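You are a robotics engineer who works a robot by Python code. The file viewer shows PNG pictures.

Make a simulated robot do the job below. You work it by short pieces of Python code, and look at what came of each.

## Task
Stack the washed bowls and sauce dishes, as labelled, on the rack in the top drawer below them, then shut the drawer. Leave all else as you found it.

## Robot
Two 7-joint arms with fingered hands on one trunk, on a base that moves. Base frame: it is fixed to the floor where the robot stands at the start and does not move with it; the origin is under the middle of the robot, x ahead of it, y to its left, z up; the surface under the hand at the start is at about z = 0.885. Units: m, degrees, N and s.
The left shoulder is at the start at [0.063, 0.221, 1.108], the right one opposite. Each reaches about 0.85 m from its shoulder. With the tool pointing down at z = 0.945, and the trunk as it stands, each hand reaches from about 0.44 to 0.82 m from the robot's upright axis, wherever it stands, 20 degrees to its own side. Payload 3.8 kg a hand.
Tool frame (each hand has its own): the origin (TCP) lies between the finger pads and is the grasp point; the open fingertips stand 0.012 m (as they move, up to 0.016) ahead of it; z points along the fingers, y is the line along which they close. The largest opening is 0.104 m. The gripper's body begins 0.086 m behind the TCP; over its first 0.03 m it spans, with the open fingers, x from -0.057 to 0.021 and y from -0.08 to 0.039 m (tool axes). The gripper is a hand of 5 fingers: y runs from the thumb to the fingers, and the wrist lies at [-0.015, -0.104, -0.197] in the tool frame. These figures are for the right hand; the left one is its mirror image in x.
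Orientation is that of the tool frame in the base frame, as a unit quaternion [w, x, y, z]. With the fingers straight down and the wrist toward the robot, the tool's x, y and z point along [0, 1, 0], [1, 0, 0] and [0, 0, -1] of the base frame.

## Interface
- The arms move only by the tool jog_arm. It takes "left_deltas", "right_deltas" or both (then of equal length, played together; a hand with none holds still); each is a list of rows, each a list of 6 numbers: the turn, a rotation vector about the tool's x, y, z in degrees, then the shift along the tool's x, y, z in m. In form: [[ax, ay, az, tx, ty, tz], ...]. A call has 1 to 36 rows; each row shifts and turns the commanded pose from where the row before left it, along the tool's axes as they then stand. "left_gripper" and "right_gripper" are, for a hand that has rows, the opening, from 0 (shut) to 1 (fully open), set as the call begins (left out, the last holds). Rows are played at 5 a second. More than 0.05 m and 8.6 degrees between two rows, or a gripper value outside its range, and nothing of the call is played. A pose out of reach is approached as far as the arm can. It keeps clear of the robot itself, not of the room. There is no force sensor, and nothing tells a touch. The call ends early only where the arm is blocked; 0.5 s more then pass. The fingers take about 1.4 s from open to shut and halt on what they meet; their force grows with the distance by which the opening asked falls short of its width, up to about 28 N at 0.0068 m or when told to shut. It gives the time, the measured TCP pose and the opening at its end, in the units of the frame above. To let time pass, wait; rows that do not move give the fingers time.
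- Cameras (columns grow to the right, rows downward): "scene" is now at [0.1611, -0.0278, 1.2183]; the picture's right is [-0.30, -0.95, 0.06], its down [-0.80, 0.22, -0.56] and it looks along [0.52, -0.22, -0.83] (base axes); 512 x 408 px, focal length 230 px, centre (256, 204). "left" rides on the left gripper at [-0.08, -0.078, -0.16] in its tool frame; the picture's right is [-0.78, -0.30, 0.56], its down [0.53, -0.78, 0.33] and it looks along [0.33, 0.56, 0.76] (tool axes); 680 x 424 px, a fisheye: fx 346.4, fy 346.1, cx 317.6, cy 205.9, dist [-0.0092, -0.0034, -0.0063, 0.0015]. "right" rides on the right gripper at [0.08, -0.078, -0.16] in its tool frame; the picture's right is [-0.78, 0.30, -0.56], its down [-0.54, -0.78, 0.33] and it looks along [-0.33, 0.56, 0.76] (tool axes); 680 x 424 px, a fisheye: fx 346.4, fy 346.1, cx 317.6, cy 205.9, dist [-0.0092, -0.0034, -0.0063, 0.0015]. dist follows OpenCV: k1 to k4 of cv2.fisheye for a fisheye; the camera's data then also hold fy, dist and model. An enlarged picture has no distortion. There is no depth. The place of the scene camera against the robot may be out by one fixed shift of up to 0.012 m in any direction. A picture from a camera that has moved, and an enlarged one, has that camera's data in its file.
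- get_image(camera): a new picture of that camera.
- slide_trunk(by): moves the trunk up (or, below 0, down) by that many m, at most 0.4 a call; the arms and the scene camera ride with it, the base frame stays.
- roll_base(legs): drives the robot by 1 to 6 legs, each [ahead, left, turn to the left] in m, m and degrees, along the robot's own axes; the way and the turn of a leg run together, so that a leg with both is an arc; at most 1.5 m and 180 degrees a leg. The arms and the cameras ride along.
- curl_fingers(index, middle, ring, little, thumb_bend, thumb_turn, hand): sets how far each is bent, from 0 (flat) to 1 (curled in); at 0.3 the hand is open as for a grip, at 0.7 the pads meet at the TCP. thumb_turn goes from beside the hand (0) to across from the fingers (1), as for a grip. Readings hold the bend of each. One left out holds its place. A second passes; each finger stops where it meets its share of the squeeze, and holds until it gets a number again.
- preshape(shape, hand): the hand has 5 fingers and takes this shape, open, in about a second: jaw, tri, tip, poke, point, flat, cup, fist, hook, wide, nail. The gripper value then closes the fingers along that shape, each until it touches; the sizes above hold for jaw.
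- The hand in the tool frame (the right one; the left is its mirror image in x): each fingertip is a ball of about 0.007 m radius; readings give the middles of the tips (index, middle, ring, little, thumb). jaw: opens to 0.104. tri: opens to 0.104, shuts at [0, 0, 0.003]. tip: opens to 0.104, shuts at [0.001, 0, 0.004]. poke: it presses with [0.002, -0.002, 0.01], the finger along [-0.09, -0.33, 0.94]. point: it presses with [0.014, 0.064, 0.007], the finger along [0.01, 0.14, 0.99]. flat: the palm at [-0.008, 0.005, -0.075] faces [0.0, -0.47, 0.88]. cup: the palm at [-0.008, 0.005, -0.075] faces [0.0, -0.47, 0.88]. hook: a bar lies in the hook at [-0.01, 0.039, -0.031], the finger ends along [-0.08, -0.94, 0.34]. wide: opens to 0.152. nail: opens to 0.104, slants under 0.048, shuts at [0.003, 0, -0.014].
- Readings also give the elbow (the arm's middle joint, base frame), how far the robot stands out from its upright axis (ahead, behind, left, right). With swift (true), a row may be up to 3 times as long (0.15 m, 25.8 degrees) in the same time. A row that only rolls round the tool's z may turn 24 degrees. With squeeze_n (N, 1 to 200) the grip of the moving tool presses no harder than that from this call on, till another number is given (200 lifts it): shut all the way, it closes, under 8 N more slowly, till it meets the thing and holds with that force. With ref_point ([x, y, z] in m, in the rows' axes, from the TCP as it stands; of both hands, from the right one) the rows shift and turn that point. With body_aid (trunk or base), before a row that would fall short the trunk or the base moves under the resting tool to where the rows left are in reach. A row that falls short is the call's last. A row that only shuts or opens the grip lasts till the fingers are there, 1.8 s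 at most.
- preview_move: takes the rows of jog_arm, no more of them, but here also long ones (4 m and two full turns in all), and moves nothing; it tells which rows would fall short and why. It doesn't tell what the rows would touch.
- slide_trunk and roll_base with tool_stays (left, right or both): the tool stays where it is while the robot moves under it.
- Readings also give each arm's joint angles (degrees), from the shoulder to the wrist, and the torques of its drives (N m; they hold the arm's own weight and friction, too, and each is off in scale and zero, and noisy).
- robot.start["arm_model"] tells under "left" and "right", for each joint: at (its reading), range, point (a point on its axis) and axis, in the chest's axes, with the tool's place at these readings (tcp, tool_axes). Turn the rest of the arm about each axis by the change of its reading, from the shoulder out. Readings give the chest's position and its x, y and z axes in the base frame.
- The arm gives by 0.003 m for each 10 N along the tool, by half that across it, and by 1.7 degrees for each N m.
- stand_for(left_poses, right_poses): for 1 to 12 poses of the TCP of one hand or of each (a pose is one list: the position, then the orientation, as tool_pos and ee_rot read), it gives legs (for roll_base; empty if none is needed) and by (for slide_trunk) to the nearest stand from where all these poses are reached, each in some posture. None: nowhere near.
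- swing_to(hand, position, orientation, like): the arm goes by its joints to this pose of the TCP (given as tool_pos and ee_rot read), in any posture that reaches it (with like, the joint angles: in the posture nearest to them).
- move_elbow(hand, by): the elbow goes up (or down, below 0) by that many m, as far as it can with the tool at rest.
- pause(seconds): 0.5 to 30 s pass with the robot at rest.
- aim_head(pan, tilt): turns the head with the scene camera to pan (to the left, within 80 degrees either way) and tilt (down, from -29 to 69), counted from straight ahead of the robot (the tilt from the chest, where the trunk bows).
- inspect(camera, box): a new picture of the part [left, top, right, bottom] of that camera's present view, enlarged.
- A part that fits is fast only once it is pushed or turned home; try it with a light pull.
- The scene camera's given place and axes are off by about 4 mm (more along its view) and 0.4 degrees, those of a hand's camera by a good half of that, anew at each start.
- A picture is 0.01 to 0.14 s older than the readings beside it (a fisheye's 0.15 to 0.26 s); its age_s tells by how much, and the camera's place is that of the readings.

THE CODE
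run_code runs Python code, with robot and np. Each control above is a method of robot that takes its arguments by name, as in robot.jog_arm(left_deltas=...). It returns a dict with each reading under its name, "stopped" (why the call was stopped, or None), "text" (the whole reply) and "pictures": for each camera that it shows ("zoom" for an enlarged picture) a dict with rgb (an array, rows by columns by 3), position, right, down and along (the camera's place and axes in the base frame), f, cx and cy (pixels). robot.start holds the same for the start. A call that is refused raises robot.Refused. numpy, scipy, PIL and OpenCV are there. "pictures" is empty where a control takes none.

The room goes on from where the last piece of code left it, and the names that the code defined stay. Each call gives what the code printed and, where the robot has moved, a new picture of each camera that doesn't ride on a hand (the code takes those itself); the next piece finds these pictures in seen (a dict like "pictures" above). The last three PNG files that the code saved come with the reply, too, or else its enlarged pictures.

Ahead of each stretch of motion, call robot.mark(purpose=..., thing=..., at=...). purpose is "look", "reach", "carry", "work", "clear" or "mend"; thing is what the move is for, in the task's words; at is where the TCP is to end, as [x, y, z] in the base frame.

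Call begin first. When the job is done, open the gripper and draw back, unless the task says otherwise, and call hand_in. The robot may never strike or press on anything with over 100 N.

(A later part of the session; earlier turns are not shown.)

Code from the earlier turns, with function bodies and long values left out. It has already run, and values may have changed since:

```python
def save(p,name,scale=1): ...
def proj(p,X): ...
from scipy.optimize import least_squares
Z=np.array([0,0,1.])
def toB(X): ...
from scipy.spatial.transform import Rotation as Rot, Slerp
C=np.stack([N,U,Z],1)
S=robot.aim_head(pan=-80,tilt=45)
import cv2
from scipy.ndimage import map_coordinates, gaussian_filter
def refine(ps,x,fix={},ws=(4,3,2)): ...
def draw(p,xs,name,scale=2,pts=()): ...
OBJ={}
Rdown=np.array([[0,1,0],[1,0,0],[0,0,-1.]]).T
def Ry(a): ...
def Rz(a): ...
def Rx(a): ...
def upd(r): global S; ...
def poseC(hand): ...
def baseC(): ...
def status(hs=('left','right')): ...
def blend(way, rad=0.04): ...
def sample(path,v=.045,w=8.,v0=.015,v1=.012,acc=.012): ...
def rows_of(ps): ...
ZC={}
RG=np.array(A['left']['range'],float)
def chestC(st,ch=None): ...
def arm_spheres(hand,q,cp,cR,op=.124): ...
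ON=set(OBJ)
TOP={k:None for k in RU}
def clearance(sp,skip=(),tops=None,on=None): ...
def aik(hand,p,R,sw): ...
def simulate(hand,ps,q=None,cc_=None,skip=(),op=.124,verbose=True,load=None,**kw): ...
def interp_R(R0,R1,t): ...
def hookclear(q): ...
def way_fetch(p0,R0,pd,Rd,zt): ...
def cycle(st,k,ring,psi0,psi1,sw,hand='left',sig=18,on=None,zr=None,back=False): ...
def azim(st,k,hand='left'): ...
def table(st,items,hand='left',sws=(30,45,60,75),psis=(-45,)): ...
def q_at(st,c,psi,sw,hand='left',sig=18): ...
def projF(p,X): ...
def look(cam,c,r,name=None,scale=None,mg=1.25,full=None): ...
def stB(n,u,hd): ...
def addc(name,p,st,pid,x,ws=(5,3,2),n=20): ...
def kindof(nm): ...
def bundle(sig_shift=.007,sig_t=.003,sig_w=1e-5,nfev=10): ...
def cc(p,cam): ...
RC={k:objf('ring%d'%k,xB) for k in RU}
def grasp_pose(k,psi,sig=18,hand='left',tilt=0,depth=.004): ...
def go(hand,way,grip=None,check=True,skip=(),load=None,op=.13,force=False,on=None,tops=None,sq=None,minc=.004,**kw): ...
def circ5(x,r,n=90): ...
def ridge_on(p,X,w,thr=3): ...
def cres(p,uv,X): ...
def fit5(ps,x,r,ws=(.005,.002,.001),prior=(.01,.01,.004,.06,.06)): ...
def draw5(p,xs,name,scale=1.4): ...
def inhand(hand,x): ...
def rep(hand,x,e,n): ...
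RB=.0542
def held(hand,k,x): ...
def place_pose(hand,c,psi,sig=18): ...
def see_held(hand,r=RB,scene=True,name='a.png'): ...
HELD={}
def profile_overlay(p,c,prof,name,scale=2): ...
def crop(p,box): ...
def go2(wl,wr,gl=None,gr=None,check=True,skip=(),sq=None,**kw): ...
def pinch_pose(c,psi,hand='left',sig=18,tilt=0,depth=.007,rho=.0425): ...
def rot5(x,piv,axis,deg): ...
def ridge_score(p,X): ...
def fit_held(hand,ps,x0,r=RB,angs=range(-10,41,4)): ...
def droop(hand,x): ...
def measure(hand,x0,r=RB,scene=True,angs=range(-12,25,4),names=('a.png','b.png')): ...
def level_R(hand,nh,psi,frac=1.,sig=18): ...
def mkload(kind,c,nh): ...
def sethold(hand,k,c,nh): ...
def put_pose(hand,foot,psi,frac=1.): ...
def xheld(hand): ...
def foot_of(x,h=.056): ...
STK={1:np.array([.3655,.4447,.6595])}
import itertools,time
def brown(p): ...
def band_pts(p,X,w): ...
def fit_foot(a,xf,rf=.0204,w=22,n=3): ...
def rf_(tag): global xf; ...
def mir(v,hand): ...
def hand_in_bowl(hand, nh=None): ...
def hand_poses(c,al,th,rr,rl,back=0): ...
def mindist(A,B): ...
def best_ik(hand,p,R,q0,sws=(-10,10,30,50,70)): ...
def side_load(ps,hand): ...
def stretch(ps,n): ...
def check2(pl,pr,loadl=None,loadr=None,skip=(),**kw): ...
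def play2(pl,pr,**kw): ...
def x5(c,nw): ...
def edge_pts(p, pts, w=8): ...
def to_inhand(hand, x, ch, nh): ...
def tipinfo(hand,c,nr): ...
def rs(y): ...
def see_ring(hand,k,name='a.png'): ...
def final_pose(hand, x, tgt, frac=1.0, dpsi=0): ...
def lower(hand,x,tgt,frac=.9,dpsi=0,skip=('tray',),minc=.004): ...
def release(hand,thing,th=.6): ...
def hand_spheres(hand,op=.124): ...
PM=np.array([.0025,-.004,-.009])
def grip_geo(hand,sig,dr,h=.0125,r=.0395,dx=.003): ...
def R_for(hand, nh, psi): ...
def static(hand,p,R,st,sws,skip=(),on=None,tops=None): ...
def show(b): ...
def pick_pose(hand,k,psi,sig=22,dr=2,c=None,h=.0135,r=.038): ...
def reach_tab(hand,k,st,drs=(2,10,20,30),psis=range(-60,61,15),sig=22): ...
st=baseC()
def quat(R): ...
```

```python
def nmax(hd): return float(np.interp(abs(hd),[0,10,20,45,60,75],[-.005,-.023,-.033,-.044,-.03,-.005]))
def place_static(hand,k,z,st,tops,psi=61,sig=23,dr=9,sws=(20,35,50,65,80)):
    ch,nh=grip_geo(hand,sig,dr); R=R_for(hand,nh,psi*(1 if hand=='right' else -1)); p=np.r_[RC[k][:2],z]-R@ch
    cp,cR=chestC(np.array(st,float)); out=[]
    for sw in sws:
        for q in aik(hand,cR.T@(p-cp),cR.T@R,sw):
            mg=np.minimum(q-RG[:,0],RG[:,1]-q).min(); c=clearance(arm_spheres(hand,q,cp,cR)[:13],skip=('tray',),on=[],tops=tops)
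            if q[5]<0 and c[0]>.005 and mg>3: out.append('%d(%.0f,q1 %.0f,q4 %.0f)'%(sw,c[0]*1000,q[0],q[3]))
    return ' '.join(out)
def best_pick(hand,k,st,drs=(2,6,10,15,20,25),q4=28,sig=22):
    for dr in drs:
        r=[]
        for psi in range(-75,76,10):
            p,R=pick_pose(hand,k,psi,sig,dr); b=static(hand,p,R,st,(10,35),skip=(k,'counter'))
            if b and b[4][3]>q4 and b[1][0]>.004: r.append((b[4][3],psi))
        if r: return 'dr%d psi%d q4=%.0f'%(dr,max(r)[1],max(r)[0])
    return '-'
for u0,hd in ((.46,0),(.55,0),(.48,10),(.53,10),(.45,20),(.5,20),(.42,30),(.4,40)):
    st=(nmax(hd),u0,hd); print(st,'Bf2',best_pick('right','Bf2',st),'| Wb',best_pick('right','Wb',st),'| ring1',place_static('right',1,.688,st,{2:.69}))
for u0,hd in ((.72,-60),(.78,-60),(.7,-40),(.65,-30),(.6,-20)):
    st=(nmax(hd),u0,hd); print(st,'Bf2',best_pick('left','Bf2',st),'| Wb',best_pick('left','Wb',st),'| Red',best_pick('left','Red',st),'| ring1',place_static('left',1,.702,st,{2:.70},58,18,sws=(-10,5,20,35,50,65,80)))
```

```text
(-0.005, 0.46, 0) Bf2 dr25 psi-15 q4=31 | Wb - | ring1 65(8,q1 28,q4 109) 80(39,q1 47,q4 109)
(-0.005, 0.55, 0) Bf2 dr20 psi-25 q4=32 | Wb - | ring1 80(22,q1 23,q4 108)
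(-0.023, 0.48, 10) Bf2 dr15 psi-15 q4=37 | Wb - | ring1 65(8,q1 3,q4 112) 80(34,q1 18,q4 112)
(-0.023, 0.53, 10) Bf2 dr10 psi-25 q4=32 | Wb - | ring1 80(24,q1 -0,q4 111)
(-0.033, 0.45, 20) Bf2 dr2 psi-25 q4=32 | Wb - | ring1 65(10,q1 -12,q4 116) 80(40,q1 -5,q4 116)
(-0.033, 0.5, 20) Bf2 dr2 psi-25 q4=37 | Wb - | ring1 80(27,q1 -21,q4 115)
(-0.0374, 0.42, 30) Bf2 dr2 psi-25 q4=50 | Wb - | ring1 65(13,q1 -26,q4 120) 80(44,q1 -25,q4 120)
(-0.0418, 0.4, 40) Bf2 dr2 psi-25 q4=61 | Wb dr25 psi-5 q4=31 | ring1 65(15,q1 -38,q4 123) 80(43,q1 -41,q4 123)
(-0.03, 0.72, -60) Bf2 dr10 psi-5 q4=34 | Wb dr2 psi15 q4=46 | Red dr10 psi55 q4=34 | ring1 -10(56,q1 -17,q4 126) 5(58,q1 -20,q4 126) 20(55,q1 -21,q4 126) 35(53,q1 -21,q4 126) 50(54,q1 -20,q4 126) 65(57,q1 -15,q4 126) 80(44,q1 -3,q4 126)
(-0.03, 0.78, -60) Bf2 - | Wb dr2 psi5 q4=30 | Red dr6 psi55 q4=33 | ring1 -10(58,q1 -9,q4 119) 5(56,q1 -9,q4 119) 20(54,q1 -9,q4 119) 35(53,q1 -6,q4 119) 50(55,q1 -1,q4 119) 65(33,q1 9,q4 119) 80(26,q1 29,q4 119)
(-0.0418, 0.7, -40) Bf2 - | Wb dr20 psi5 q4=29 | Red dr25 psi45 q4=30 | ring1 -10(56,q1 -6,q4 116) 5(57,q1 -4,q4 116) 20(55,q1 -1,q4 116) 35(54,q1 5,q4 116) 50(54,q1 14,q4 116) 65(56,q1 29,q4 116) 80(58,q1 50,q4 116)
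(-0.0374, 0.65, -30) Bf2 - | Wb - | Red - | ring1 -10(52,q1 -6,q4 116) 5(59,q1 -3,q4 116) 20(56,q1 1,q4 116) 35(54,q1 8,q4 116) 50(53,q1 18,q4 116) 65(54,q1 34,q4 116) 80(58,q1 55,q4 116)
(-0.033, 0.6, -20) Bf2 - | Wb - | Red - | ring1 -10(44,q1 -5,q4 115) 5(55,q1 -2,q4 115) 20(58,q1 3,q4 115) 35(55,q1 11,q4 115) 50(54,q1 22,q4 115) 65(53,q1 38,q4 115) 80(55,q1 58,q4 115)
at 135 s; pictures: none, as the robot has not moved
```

```python
def remeasure(k,cam='scene',name=None,ws=(8,4,2),full=None):
    z=look(cam,OBJ[k][:3],OBJ[k][3],mg=1.4,full=full)
    if z is None: return None
    x0=OBJ[k].copy(); x0[3]-=.0003; x,e,n=refine([z],x0,{2:x0[2],3:x0[3]},ws)
    if name: draw(z,[x],name,1.3 if cam!='scene' else 2)
    print(k,cam,x[:2],'was',OBJ[k][:2],'d',((x[:2]-OBJ[k][:2])*1000).round(1),'e %.2f'%e,n); return x
for k in ('Grey','F','Wm','Bf2','dA'): remeasure(k)
def fetch_way(hand,pp,Rp,zt=1.0,out=.002):
    p0,R0=poseC(hand); w=[]
    if p0[2]<.8:
        y=R0[:,1].copy(); y[2]=0
        w=[(p0-y*out+[0,0,.045],R0,.02),(np.r_[p0[:2]-y[:2]*out,.80],R0,.02),(np.r_[p0[:2]+[.01,0],zt],interp_R(R0,Rp,.1),.08)]
    return w+[(np.r_[pp[:2],zt],Rp,.035),(pp,Rp)]
def carry_way(hand,p0,R0,pd,Rd,zt=1.015):
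    return [(np.r_[p0[:2],zt],interp_R(R0,Rd,.05),.045),(np.r_[pd[:2],zt],interp_R(R0,Rd,.92),.085),(np.r_[pd[:2],max(.83,pd[2]+.02)],Rd,.02),(pd,Rd)]
def try_cycle(hand,k,psis,ring,zrim,psd,sig=23,dr=3,zt=1.015,dr2=9,start=None,skipf=()):
    for psi in psis:
        pp,Rp=pick_pose(hand,k,psi,sig,dr,h=.0115); ps=sample(blend([poseC(hand)]+fetch_way(hand,pp,Rp)))
        print(k,psi,'fetch',end=''); q,*_=simulate(hand,ps,skip=(k,'tray')+tuple(skipf),q=start)
        ch,nh=grip_geo(hand,sig,dr2,.011); Rd=R_for(hand,nh,psd); pd=np.r_[RC[ring][:2],zrim]-Rd@ch
        ps=sample(blend([(pp,Rp)]+carry_way(hand,pp,Rp,pd,Rd,zt)),v=.04)
        print('       carry',end=''); simulate(hand,ps,q=q,skip=(k,'tray','s%d'%ring),load=mkload('d' if k[0]=='d' else 'b',ch,nh)[:-12] if False else None)
try_cycle('left','Grey',(-60,-45,-30),3,.69,-66,skipf=('s3',))
print(S['left_fingertips'])
```

```text
Grey scene [0.6056 0.2763] was [0.6065 0.2775] d [-0.9 -1.2] e 0.40 [71]
F scene [0.5641 0.51  ] was [0.5651 0.5114] d [-0.9 -1.5] e 0.63 [74]
Wm scene [0.7055 0.4393] was [0.7063 0.4407] d [-0.8 -1.4] e 0.55 [81]
Bf2 scene [0.8715 0.3639] was [0.8723 0.3655] d [-0.8 -1.6] e 0.43 [74]
dA scene [0.5954 0.0833] was [0.5967 0.085 ] d [-1.3 -1.7] e 0.71 [80]
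Grey -60 fetch  rows 18 clear 18 panel sph 17 row 0 | load 9000 None None| err 0.1 | lim j2 22 | dq 12 | q [ 86.  -1. -59.  47.  90. -68. -14.] elb [0.35 0.65 1.05]
       carry  rows 19 clear 31 panel sph 17 row 18 | load 9000 None None| err 0.2 | lim j2 22 | dq 11 | q [ 57.   6. -87.  78.  67. -32.   4.] elb [0.28 0.68 0.91]
Grey -45 fetch  rows 18 clear 18 panel sph 17 row 0 | load 9000 None None| err 0.1 | lim j2 25 | dq 8 | q [ 82.   6. -63.  65.  77. -61.  13.] elb [0.35 0.68 1.03]
       carry  rows 19 clear 31 panel sph 17 row 18 | load 9000 None None| err 0.1 | lim j2 28 | dq 8 | q [ 56.   6. -86.  78.  67. -33.   4.] elb [0.27 0.68 0.9 ]
Grey -30 fetch  rows 18 clear 18 panel sph 17 row 0 | load 9000 None None| err 0.1 | lim j2 25 | dq 6 | q [ 82.   9. -66.  76.  62. -59.  39.] elb [0.34 0.69 1.02]
       carry  rows 19 clear 31 panel sph 17 row 18 | load 9000 None None| err 0.1 | lim j2 29 | dq 6 | q [ 56.   6. -85.  78.  67. -33.   4.] elb [0.27 0.68 0.9 ]
[[-0.0055, 0.0006, -0.0001], [0.0107, -0.0004, -0.004], [0.0334, 0.0969, -0.0244], [0.053, 0.0762, -0.0369], [-0.0003, -0.0217, 0.0034]]
at 135 s; pictures: 417_zoom.png, 419_zoom.png, 421_zoom.png
```

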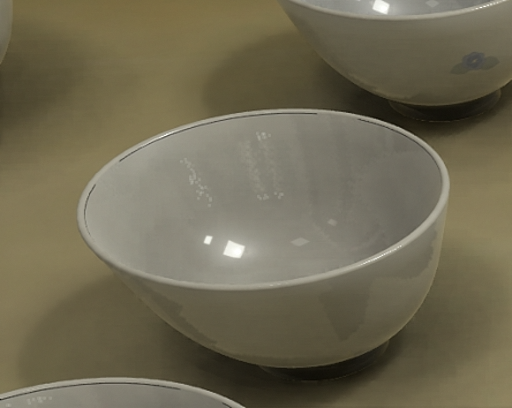

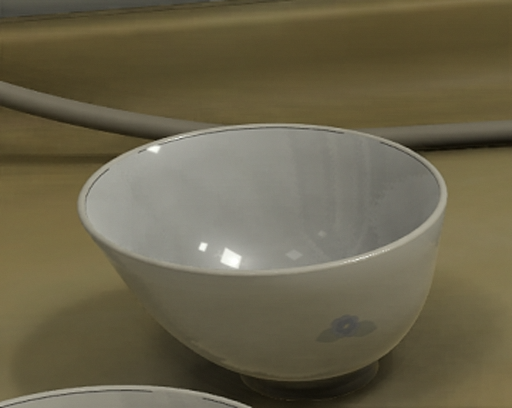

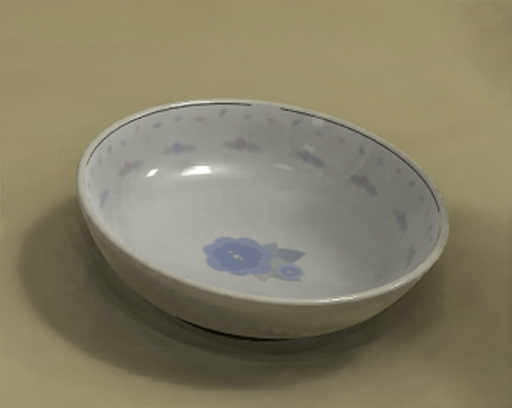

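```python
NAME={'Grey':'grey bowl','F':'plain bowl','Wm':'plain bowl','W2':'plain bowl','L1':'plain bowl','Bf':'bowl with blue flower','Bf2':'bowl with blue flower','Wb':'bowl with blue flower','Rb':'bowl with blue flower','Red':'peony bowl','fu':'bowl with red stamp','G':'green-sided bowl',**{k:'sauce dish' for k in ('dA','dB','dC','dL','dR')}}
def fl(p): return list(map(float,toB(p)))
def at_pick(hand,k,name='a.png'):
    z=look(hand,OBJ[k][:3],OBJ[k][3],mg=1.4); x0=OBJ[k].copy(); x0[3]-=.0003
    x,e,n=refine([z],x0,{2:x0[2],3:x0[3]},(16,8,3)); draw(z,[x],name,1.3)
    c,nr=inhand(hand,np.r_[x[:3],0,0]); print(k,'seen',x[:2],'d',((x[:2]-OBJ[k][:2])*1000).round(1),'e %.2f'%e,n,'in hand',(c*1000).round(1)); tipinfo(hand,c,nr); return x
upd(robot.curl_fingers(hand='left',thumb_bend=.5)); print(S['left_fingertips'][4])
k='Grey'; OBJ[k][:2]=[.606,.277]; pp,Rp=pick_pose('left',k,-45,23,3,h=.0115)
robot.mark(purpose='reach',thing=NAME[k],at=fl(pp))
if S['left_fingertips'][4][1]<-.03:
    ok=go('left',fetch_way('left',pp,Rp),skip=(k,'tray','s3'),v1=.006)
    status(['left']); xk=at_pick('left',k)
```

```text
[-0.0001, -0.0336, 0.0025]
  rows 18 clear 18 panel sph 17 row 0 | load 9000 None None| err 0.2 | lim j2 25 | dq 8 | q [ 82.   6. -63.  65.  77. -61.  13.] elb [0.35 0.68 1.03]
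t 139.8 base [-0.0044  0.4599 -1.1589] chest [0.019  0.4612 1.1157] stopped None
left [0.5795 0.2977 0.9227] y [ 0.7  -0.71  0.05] z [-0.25 -0.3  -0.92] open 0.0199 q [82.3, 5.1, -62.0, 63.5, 77.4, -61.4, 11.2] elb [0.342 0.678 1.031]
Grey seen [0.6048 0.2775] d [-1.2  0.5] e 1.02 [55] in hand [ -3.1  32.9 -17. ]
i h -15.6 r 33.4 | m h -18.8 r 33.4 | r h -4.5 r 73.9 | l h -1.6 r 73.6 | t h -22.1 r 65.8 |
at 140 s; pictures: scene, a.png
```

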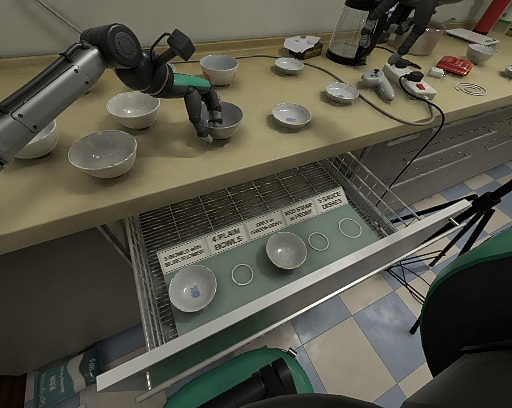

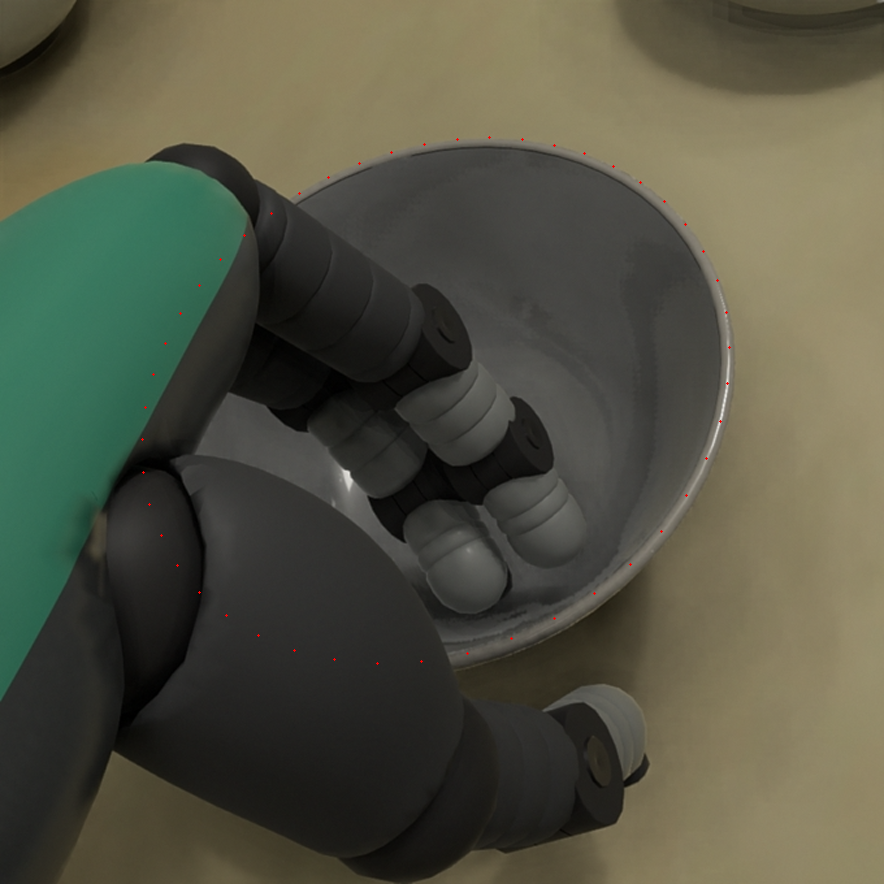

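```python
def close(hand):
    upd(robot.curl_fingers(hand=hand,index=.775,middle=.785,thumb_bend=.8)); print(S['time'],S[hand+'_bend'],np.round(np.array(S[hand+'_fingertips'])[[0,1,4]]*1000,1).tolist())
x=measure('left',np.r_[xk[:3],0,0],angs=(0,),names=None,scene=False)
look('scene',OBJ[k][:3],.07,'c.png',mg=1.5)
close('left')
x=measure('left',x+np.r_[poseC('left')[1][:2,1]*.003,0,0,0],angs=range(-4,5,4)); tipinfo('left',*inhand('left',x))
```

```text
rim [0.605  0.2775 0.9406] tilt [-0.7 -0.5] in hand [ -2.8  33.1 -16.6] [-0.389  0.031 -0.921] e 0.09 [53]
   hand cam: droop -0.9 side 0.1
141.1 [0.75, 0.76, 0.0, 0.01, 0.69, 1.0] [[-5.1, -2.2, -5.5], [10.6, -1.5, -9.0], [-0.7, -13.8, 4.4]]
rim [0.6137 0.275  0.9349] tilt [-5.2  3.8] in hand [  4.1  39.3 -10.7] [-0.285  0.033 -0.958] e 0.19 [40]
   hand cam: droop -1.0 side 6.4
rim [0.6097 0.2761 0.9391] tilt [-3.9  3. ] in hand [  0.6  35.9 -13.9] [-0.312  0.039 -0.949] e 0.16 [35]
   scene: droop -0.6 side 4.8
i h -3.7 r 42.6 | m h -4.8 r 41.0 | r h 6.7 r 65.8 | l h 12.4 r 65.5 | t h -14.8 r 53.4 |
at 141 s; pictures: scene, c.png, a.png, b.png
```

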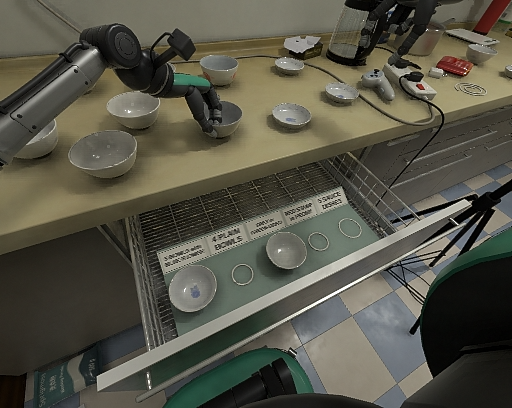

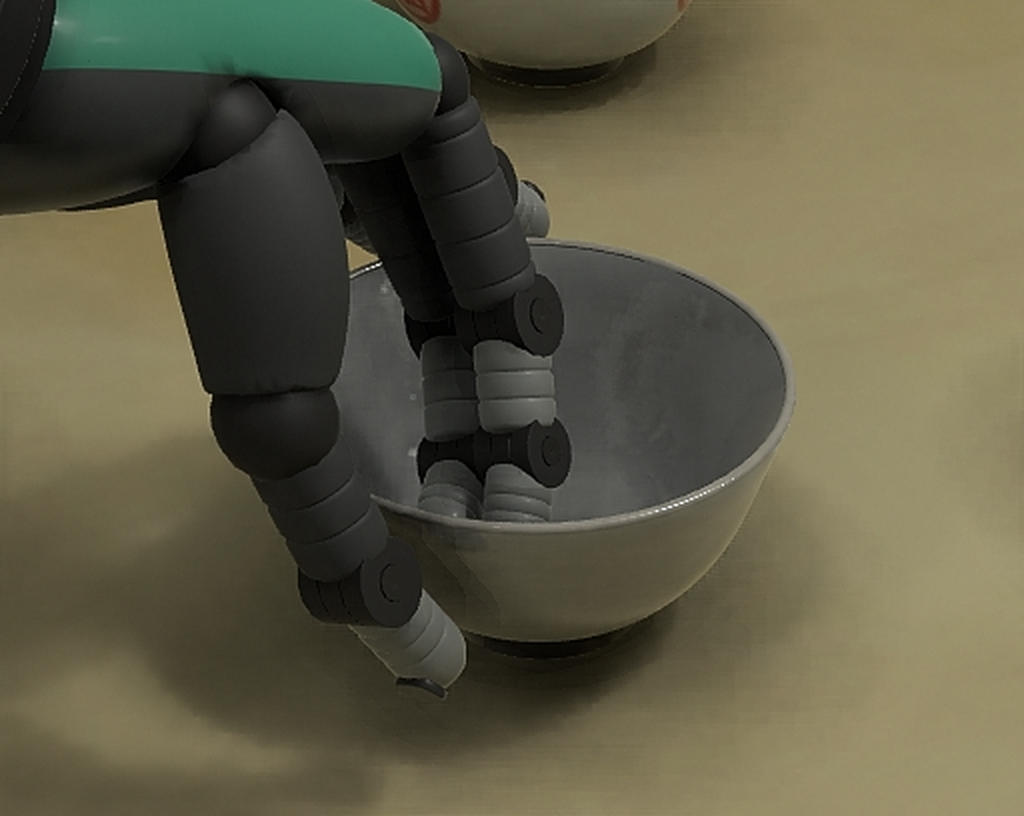

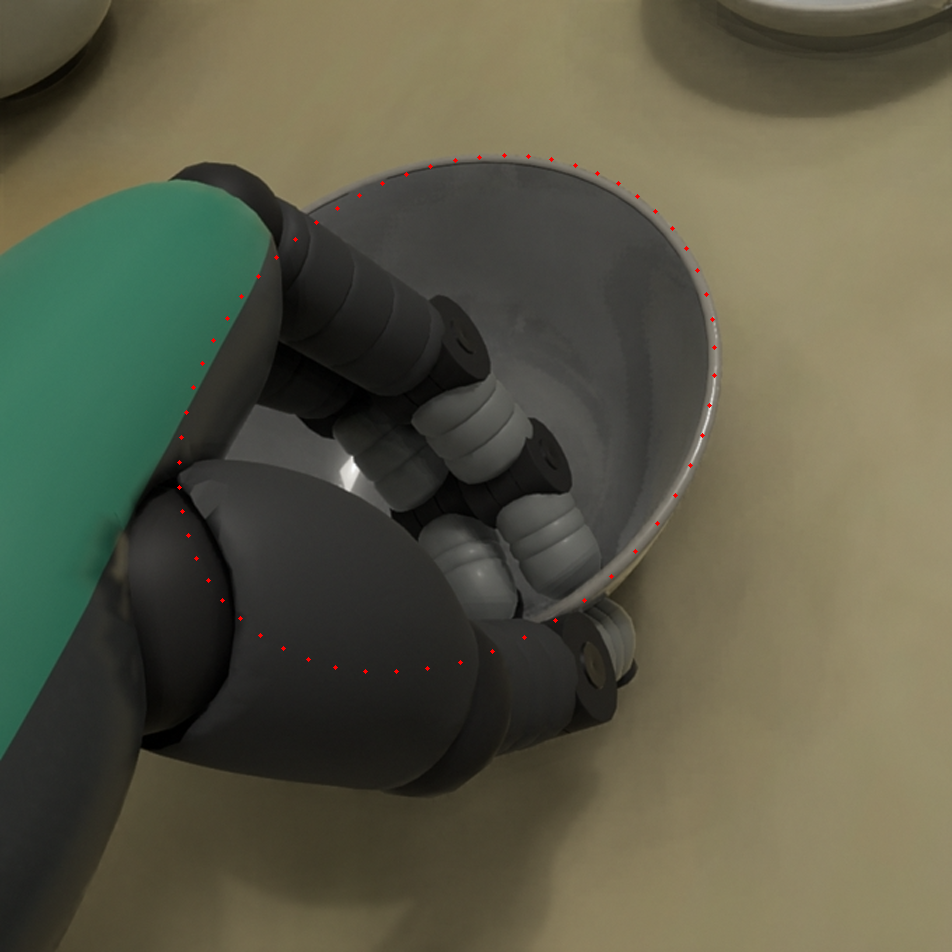

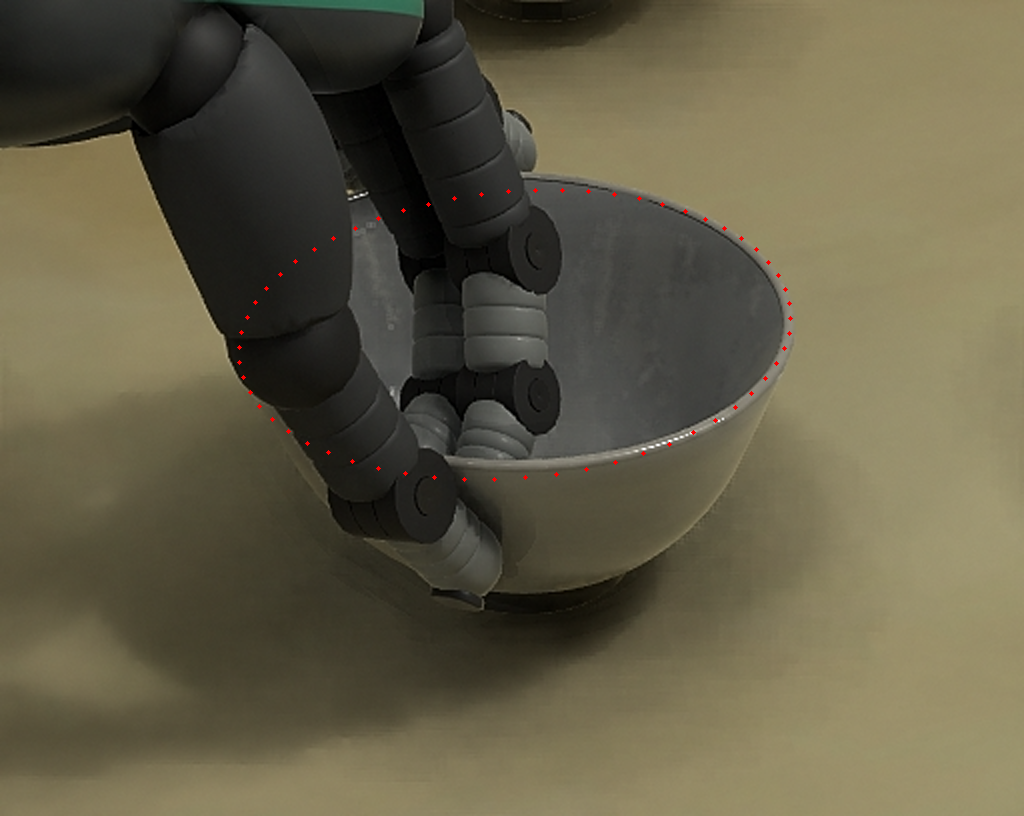

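```python
def score(pic,x,r):
    s_=pic['f']/np.linalg.norm(toB(x[:3])-pic['position']); uv=ridge_on(pic,circ5(x,r),max(2,.001*s_))
    return 0 if not len(uv) else float(np.exp(-(cres(pic,uv,circ5(x,r,180))/s_/.0003)**2).sum())
def fit_multi(hand,pic,x0,r,drs=(-4,2,8),sds=(-4,0,4),dzs=(-.003,.002)):
    p,R=poseC(hand); piv=p+R@np.array([0,-.006,-.005]); d=x0[:3]-piv; nr=Rot.from_rotvec([x0[3],x0[4],0]).apply(Z); ax=np.cross(nr,d); res=[]
    for a in drs:
        for sd in sds:
            for dz in dzs:
                xx=rot5(rot5(x0,piv,ax,a),piv,d-nr*(d@nr),sd); xx[2]+=dz
                try: x,e,n=fit5([pic],xx,r,ws=(.003,.0012),prior=(.005,.005,.005,.1,.1))
                except Exception: continue
                res.append((score(pic,x,r),x))
    res.sort(key=lambda t:-t[0]); x,e,n=fit5([pic],res[0][1],r,ws=(.001,.0008),prior=(.005,.005,.005,.1,.1)); return x,e,n,res[0][0]
import warnings; warnings.filterwarnings('ignore')
def meas(hand,x0,r=RB,scene=True,names=('a.png','b.png'),**kw):
    a=look(hand,x0,r+.002,mg=1.45); x,e,n,sc=fit_multi(hand,a,x0,r,**kw); print(droop(hand,x),'score %.0f'%sc,end=' '); rep(hand,x,e,n); tipinfo(hand,*inhand(hand,x))
    if names: draw5(a,[(x,r)],names[0])
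    if scene:
        b_=look('scene',x[:3]-[0,0,.012],r+.002,mg=1.8)
        if b_ is not None:
            try:
                r2=fit5([b_],x,r,ws=(.004,.002,.001),prior=(.002,.002,.002,.08,.08)); print('  scene',droop(hand,r2[0]),end=' '); rep(hand,*r2)
                if names: draw5(b_,[(r2[0],r)],names[1],2)
            except Exception: save(b_,names[1],2)
    return x
t0=time.time(); x=meas('left',np.r_[.608,.275,.941,0,0],drs=(-6,0,4)); print(time.time()-t0)
```

```text
droop -1.6 side 0.5 score 39 rim [0.6145 0.2739 0.9371] tilt [-1.5 -0.8] in hand [  3.1  40.7 -12.6] [-0.383  0.022 -0.923] e 0.08 [48]
i h -4.4 r 44.0 | m h -7.1 r 42.4 | r h 0.5 r 64.9 | l h 4.1 r 65.8 | t h -15.5 r 55.1 | 
  scene droop 0.3 side 0.1 rim [0.6157 0.2737 0.9391] tilt [0.1 0.3] in hand [  3.   41.8 -14.6] [-0.388  0.055 -0.92 ] e 0.11 [49]
11.088132619857788
at 141 s; pictures: a.png, b.png
```

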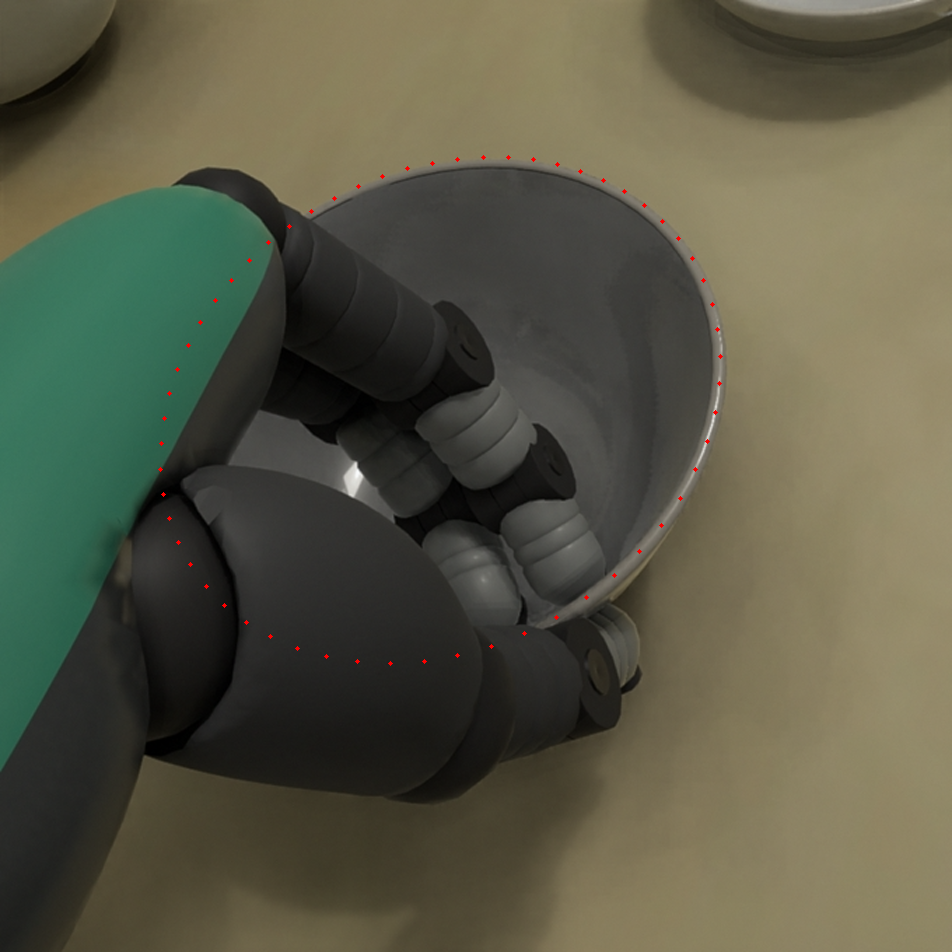

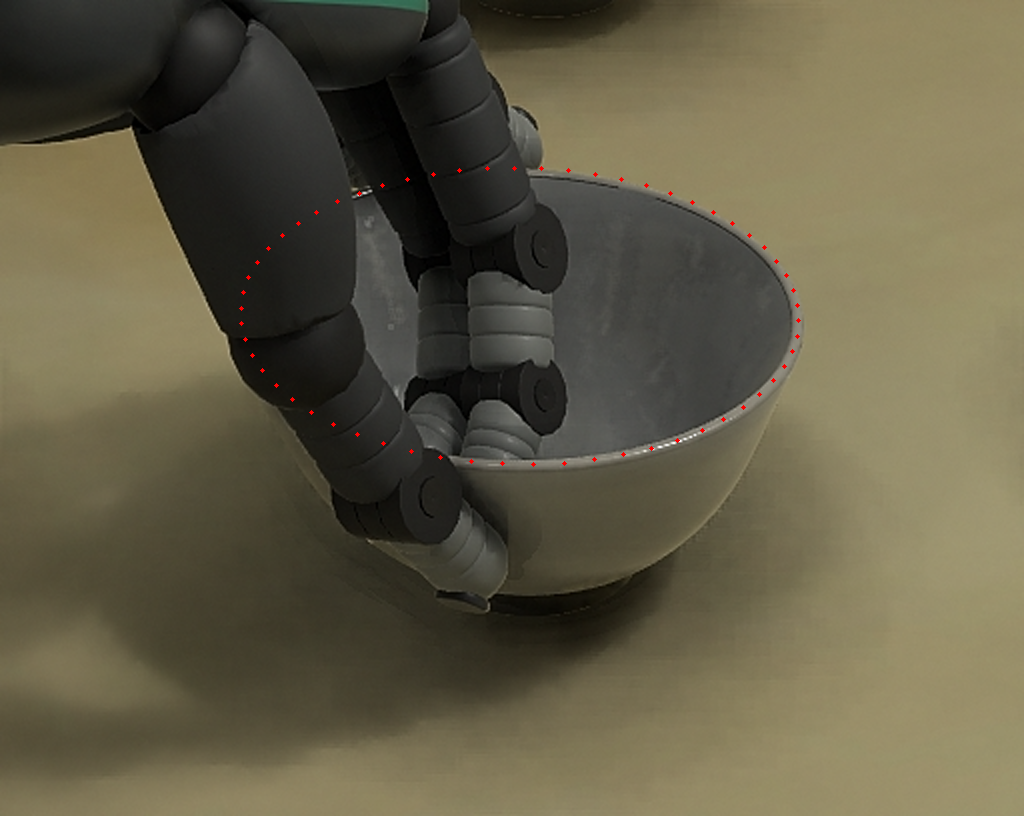

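```python
ON.discard('Grey'); p0,R0=poseC('left')
ch,nh=grip_geo('left',23,9,.009,.041); sethold('left','Grey',ch,nh)
robot.mark(purpose='carry',thing=NAME['Grey'],at=fl(np.r_[STK[3][:2],.67]))
go('left',[(p0+[0,0,.025],R0,.01),(np.r_[p0[0]-.02,p0[1]-.005,1.0],R_for('left',nh,-48))],v=.035)
print(S['left_bend'],np.round(np.array(S['left_fingertips'])[[0,1,4]]*1000,1).tolist())
x=meas('left',xheld('left'),drs=(-5,0,5))
```

```text
rows 5 clear 33 counter sph 28 row 0 | load 9000 None None| err 0.1 | lim j2 28 | dq 3 | q [ 86.   8. -59.  72.  79. -63.  14.] elb [0.35 0.69 1.05]
[0.75, 0.76, 0.0, 0.01, 0.69, 1.0] [[-6.4, -2.0, -3.6], [10.4, -2.0, -9.2], [-1.1, -14.0, 5.1]]
droop 2.3 side 2.7 score 26 rim [0.5948 0.2615 0.9977] tilt [-0.1  3.5] in hand [13.3 44.2  3.8] [-0.348  0.174 -0.921] e 0.11 [33]
i h 5.6 r 50.5 | m h 4.9 r 47.9 | r h 28.1 r 56.4 | l h 29.2 r 58.3 | t h -6.4 r 59.7 | 
  scene droop 0.1 side 6.0 rim [0.5946 0.2632 0.998 ] tilt [-3.9  4.5] in hand [14.  42.8  3. ] [-0.297  0.136 -0.945] e 0.18 [35]
at 142 s; pictures: scene, a.png, b.png
```

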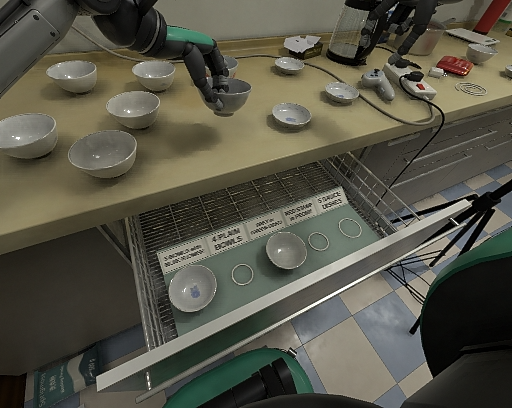

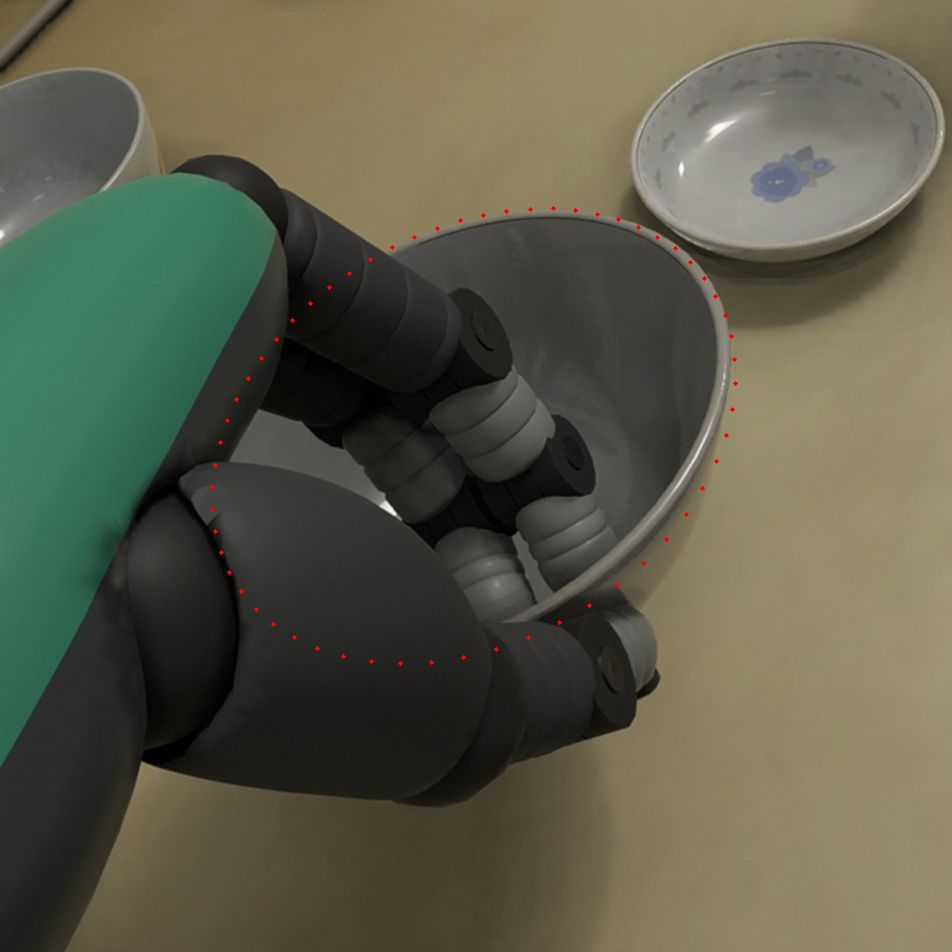

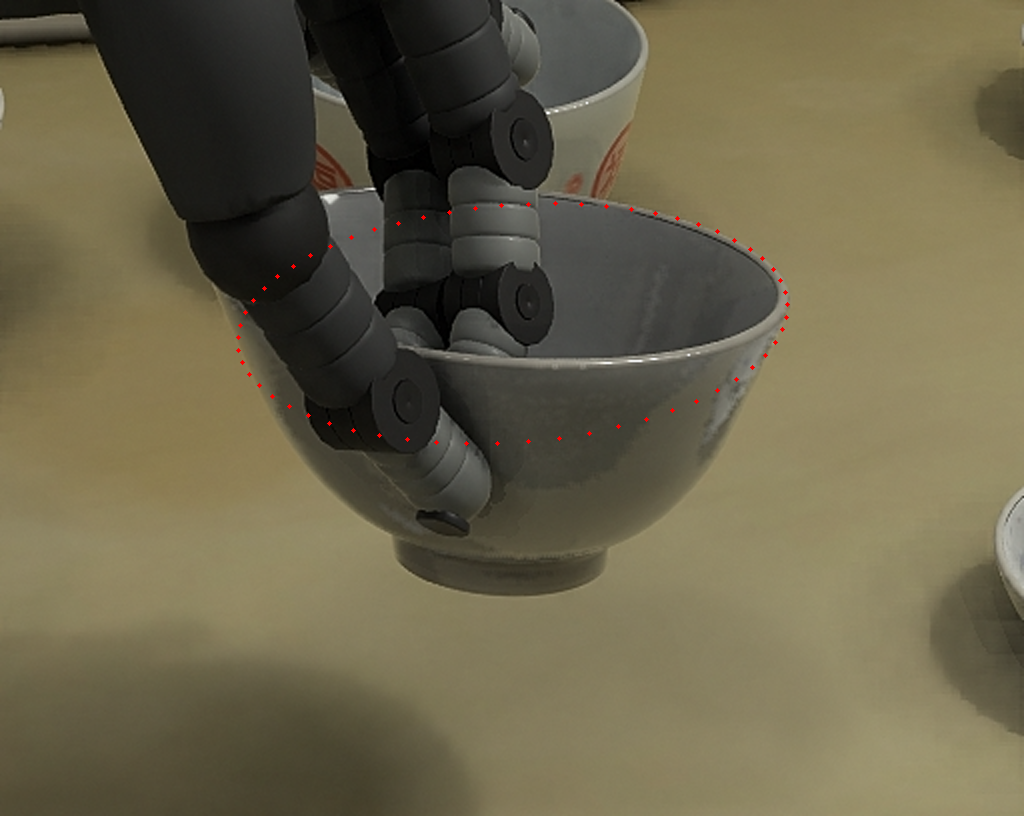

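```python
def ridge_on(p,X,w,thr=2.5):
    if '_g' not in p: p['_g']=gaussian_filter(np.asarray(p['rgb'],float)[...,2],0.8)
    g=p['_g']; P=proj(p,X); T=np.roll(P,-1,0)-np.roll(P,1,0); T/=np.linalg.norm(T,axis=1)[:,None]; Nn=np.stack([T[:,1],-T[:,0]],1)
    dl=max(1.5,p['f']*.002/np.linalg.norm(X.mean(0)-p['position'])) if False else max(1.5,p['f']*.002/np.linalg.norm(toB(X.mean(0))-p['position']))
    ts=np.arange(-w,w+.01,.25); ok=(P[:,0]>dl)&(P[:,0]<g.shape[1]-dl-1)&(P[:,1]>dl)&(P[:,1]<g.shape[0]-dl-1); P=P[ok]; Nn=Nn[ok]
    if not len(P): return np.zeros((0,2))
    f=lambda t:map_coordinates(g,[P[:,1,None]+t*Nn[:,1,None]-.5,P[:,0,None]+t*Nn[:,0,None]-.5],order=1,mode='nearest')
    v=f(ts); a,b=f(ts+dl),f(ts-dl); sc=v-np.maximum(a,b)*.7-.3*np.minimum(a,b); k=sc.argmax(1); i=np.arange(len(P))
    good=(sc[i,k]>thr)&(k>0)&(k<len(ts)-1)&(v[i,k]>55)
    return (P+ts[k][:,None]*Nn)[good]
t0=time.time(); x=meas('left',xheld('left'),drs=(0,5,10,15),dzs=(-.002,.003)); print(time.time()-t0)
```

```text
droop 7.9 side 3.2 score 44 rim [0.5931 0.2673 1.0072] tilt [3.7 7.6] in hand [11.6 40.2 -6.5] [-0.332  0.27  -0.904] e 0.06 [46]
i h -8.0 r 45.2 | m h -8.6 r 41.4 | r h 24.2 r 58.5 | l h 23.4 r 58.2 | t h -20.9 r 52.9 | 
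  scene droop 8.8 side 2.3 rim [0.594  0.2647 1.0075] tilt [5.  7.6] in hand [10.7 42.7 -6.1] [-0.345  0.285 -0.894] e 0.11 [53]
8.860410928726196
at 142 s; pictures: a.png, b.png
```

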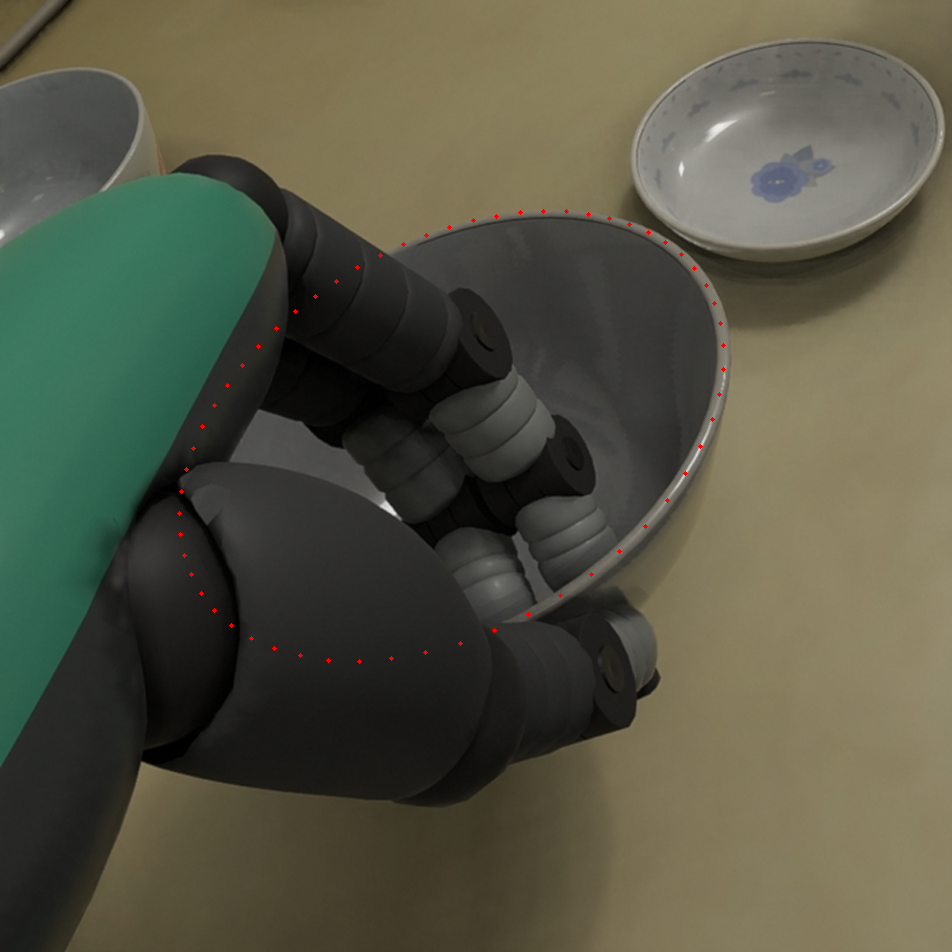

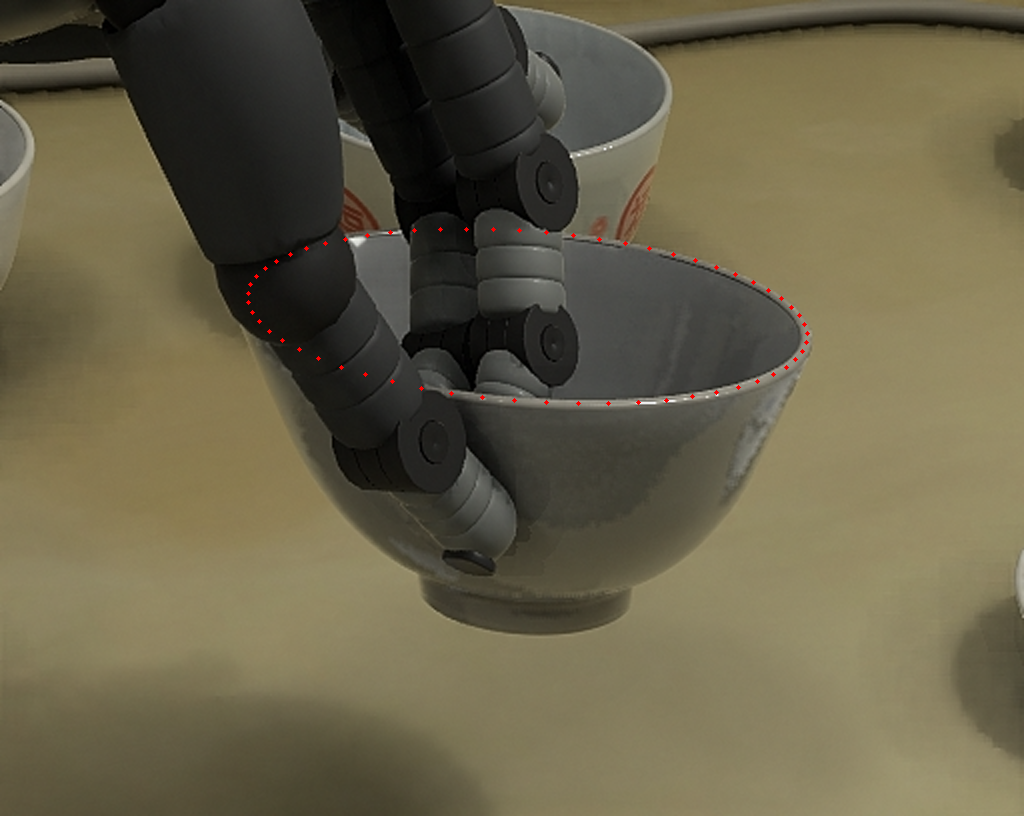

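```python
c,nr=inhand('left',x); sethold('left','Grey',c,nr)
b=look('scene',x[:3]-[0,0,.012],RB+.002,mg=1.8); xs=fit5([b],x,RB,ws=(.004,.002,.001),prior=(.002,.002,.002,.08,.08))[0]
nw=Rot.from_rotvec([xs[3],xs[4],0]).apply(Z)
draw5(b,[(xs,RB)],'b.png',2)
sil=edge_pts(b,np.array([(808,360),(796,395),(781,425),(765,455),(746,485),(725,515),(703,540),(680,560),(656,578)])/2,5)
sil2=edge_pts(b,np.array([(270,385),(284,420),(300,450),(320,483),(345,515),(370,542),(398,563)])/2,5)
hs=np.linspace(0,-.05,51)
def prof(a,h): t=-h/.05; return .0556-a[0]*t-a[1]*t**2-a[2]*t**4-a[3]*t**8
def dist(a):
    P=np.vstack([proj(b,circ5(np.r_[xs[:3]+nw*h,xs[3:]],prof(a,h),120)) for h in hs]).astype('float32'); H=cv2.convexHull(P)
    return np.array([cv2.pointPolygonTest(H,(float(q[0]),float(q[1])),True) for q in np.vstack([sil,sil2])])
s=least_squares(dist,[.012,.008,.008,.004],diff_step=.02,x_scale=.005); print(s.x,s.fun.round(1)); PA=s.x
print([(int(h*1000),round(prof(PA,h)*1000,1)) for h in np.arange(0,-.051,-.005)])
```

```text
[ 0.017   0.0067 -0.0032  0.0177] [ 3.   0.2  2.6  3.8  1.7  1.   1.6  1.3  0.7 -3.5 -4.1 -0.1 -2.3 -1.6 -0.9 -1.5]
[(0, np.float64(55.6)), (-5, np.float64(53.8)), (-10, np.float64(51.9)), (-15, np.float64(49.9)), (-20, np.float64(47.8)), (-25, np.float64(45.5)), (-30, np.float64(43.1)), (-35, np.float64(40.2)), (-40, np.float64(36.0)), (-45, np.float64(29.4)), (-50, np.float64(17.4))]
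at 142 s; pictures: b.png
```

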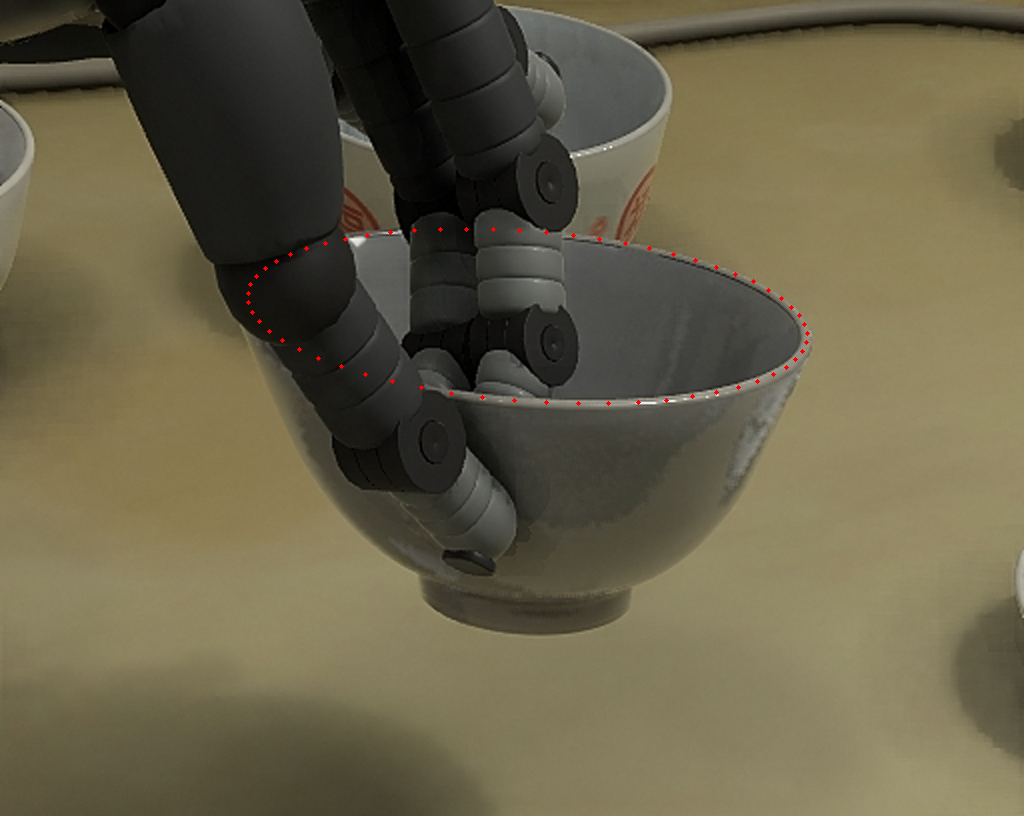

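```python
def rim_pose(hand,c,psi,th=0):
    H=HELD[hand]; R=Rz(psi)@Ry(th)@R_for(hand,H['n'],0); return np.array(c)-R@H['c'],R
def uv_(psi): return np.array([np.cos(np.radians(psi)),np.sin(np.radians(psi)),0])
psd=-75; tgt=np.r_[.363,.1874,.6875]-uv_(psd)*.006
pd,Rd=rim_pose('left',tgt,psd,2); p0,R0=poseC('left')
way=[(np.r_[pd[:2],1.01],Rd,.085),(pd+[0,0,.045],Rd)]
simulate('left',sample(blend([(p0,R0)]+way+[(pd,Rd)])),skip=('s3','tray'))
ok=go('left',way,load=HELD['left']['load'],v=.04,v1=.008)
status(['left']); x=meas('left',xheld('left'),drs=(-3,2,6))
```

```text
rows 15 clear 28 panel sph 17 row 14 | load 9000 None None| err 0.1 | lim j2 30 | dq 6 | q [ 52.   8. -81.  79.  76. -35. -18.] elb [0.26 0.69 0.89]
  rows 15 clear 43 s3 sph 28 row 14 | load 12 s3 14| err 0.1 | lim j2 30 | dq 6 | q [ 55.  10. -80.  86.  72. -39.  -9.] elb [0.27 0.7  0.9 ]
t 145.9 base [-0.0044  0.4599 -1.1589] chest [0.0193 0.461  1.1151] stopped None
left [0.3432 0.2293 0.7199] y [ 0.25 -0.94  0.24] z [-0.27 -0.31 -0.91] open 0.001 q [55.2, 9.7, -79.1, 85.7, 73.2, -38.9, -10.9] elb [0.272 0.698 0.906]
droop 1.1 side -2.6 score 39 rim [0.3652 0.1997 0.736 ] tilt [ 1.7 -2.3] in hand [ 10.1  37.2 -11.6] [-0.375  0.257 -0.89 ] e 0.05 [43]
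i h -11.0 r 41.9 | m h -11.5 r 40.8 | r h 18.0 r 62.8 | l h 16.5 r 61.1 | t h -24.4 r 50.9 | 
  scene droop 1.2 side -2.9 rim [0.3636 0.1996 0.737 ] tilt [ 1.9 -2.5] in hand [  8.4  37.1 -12.1] [-0.379  0.259 -0.889] e 0.09 [53]
at 146 s; pictures: scene, a.png, b.png
```

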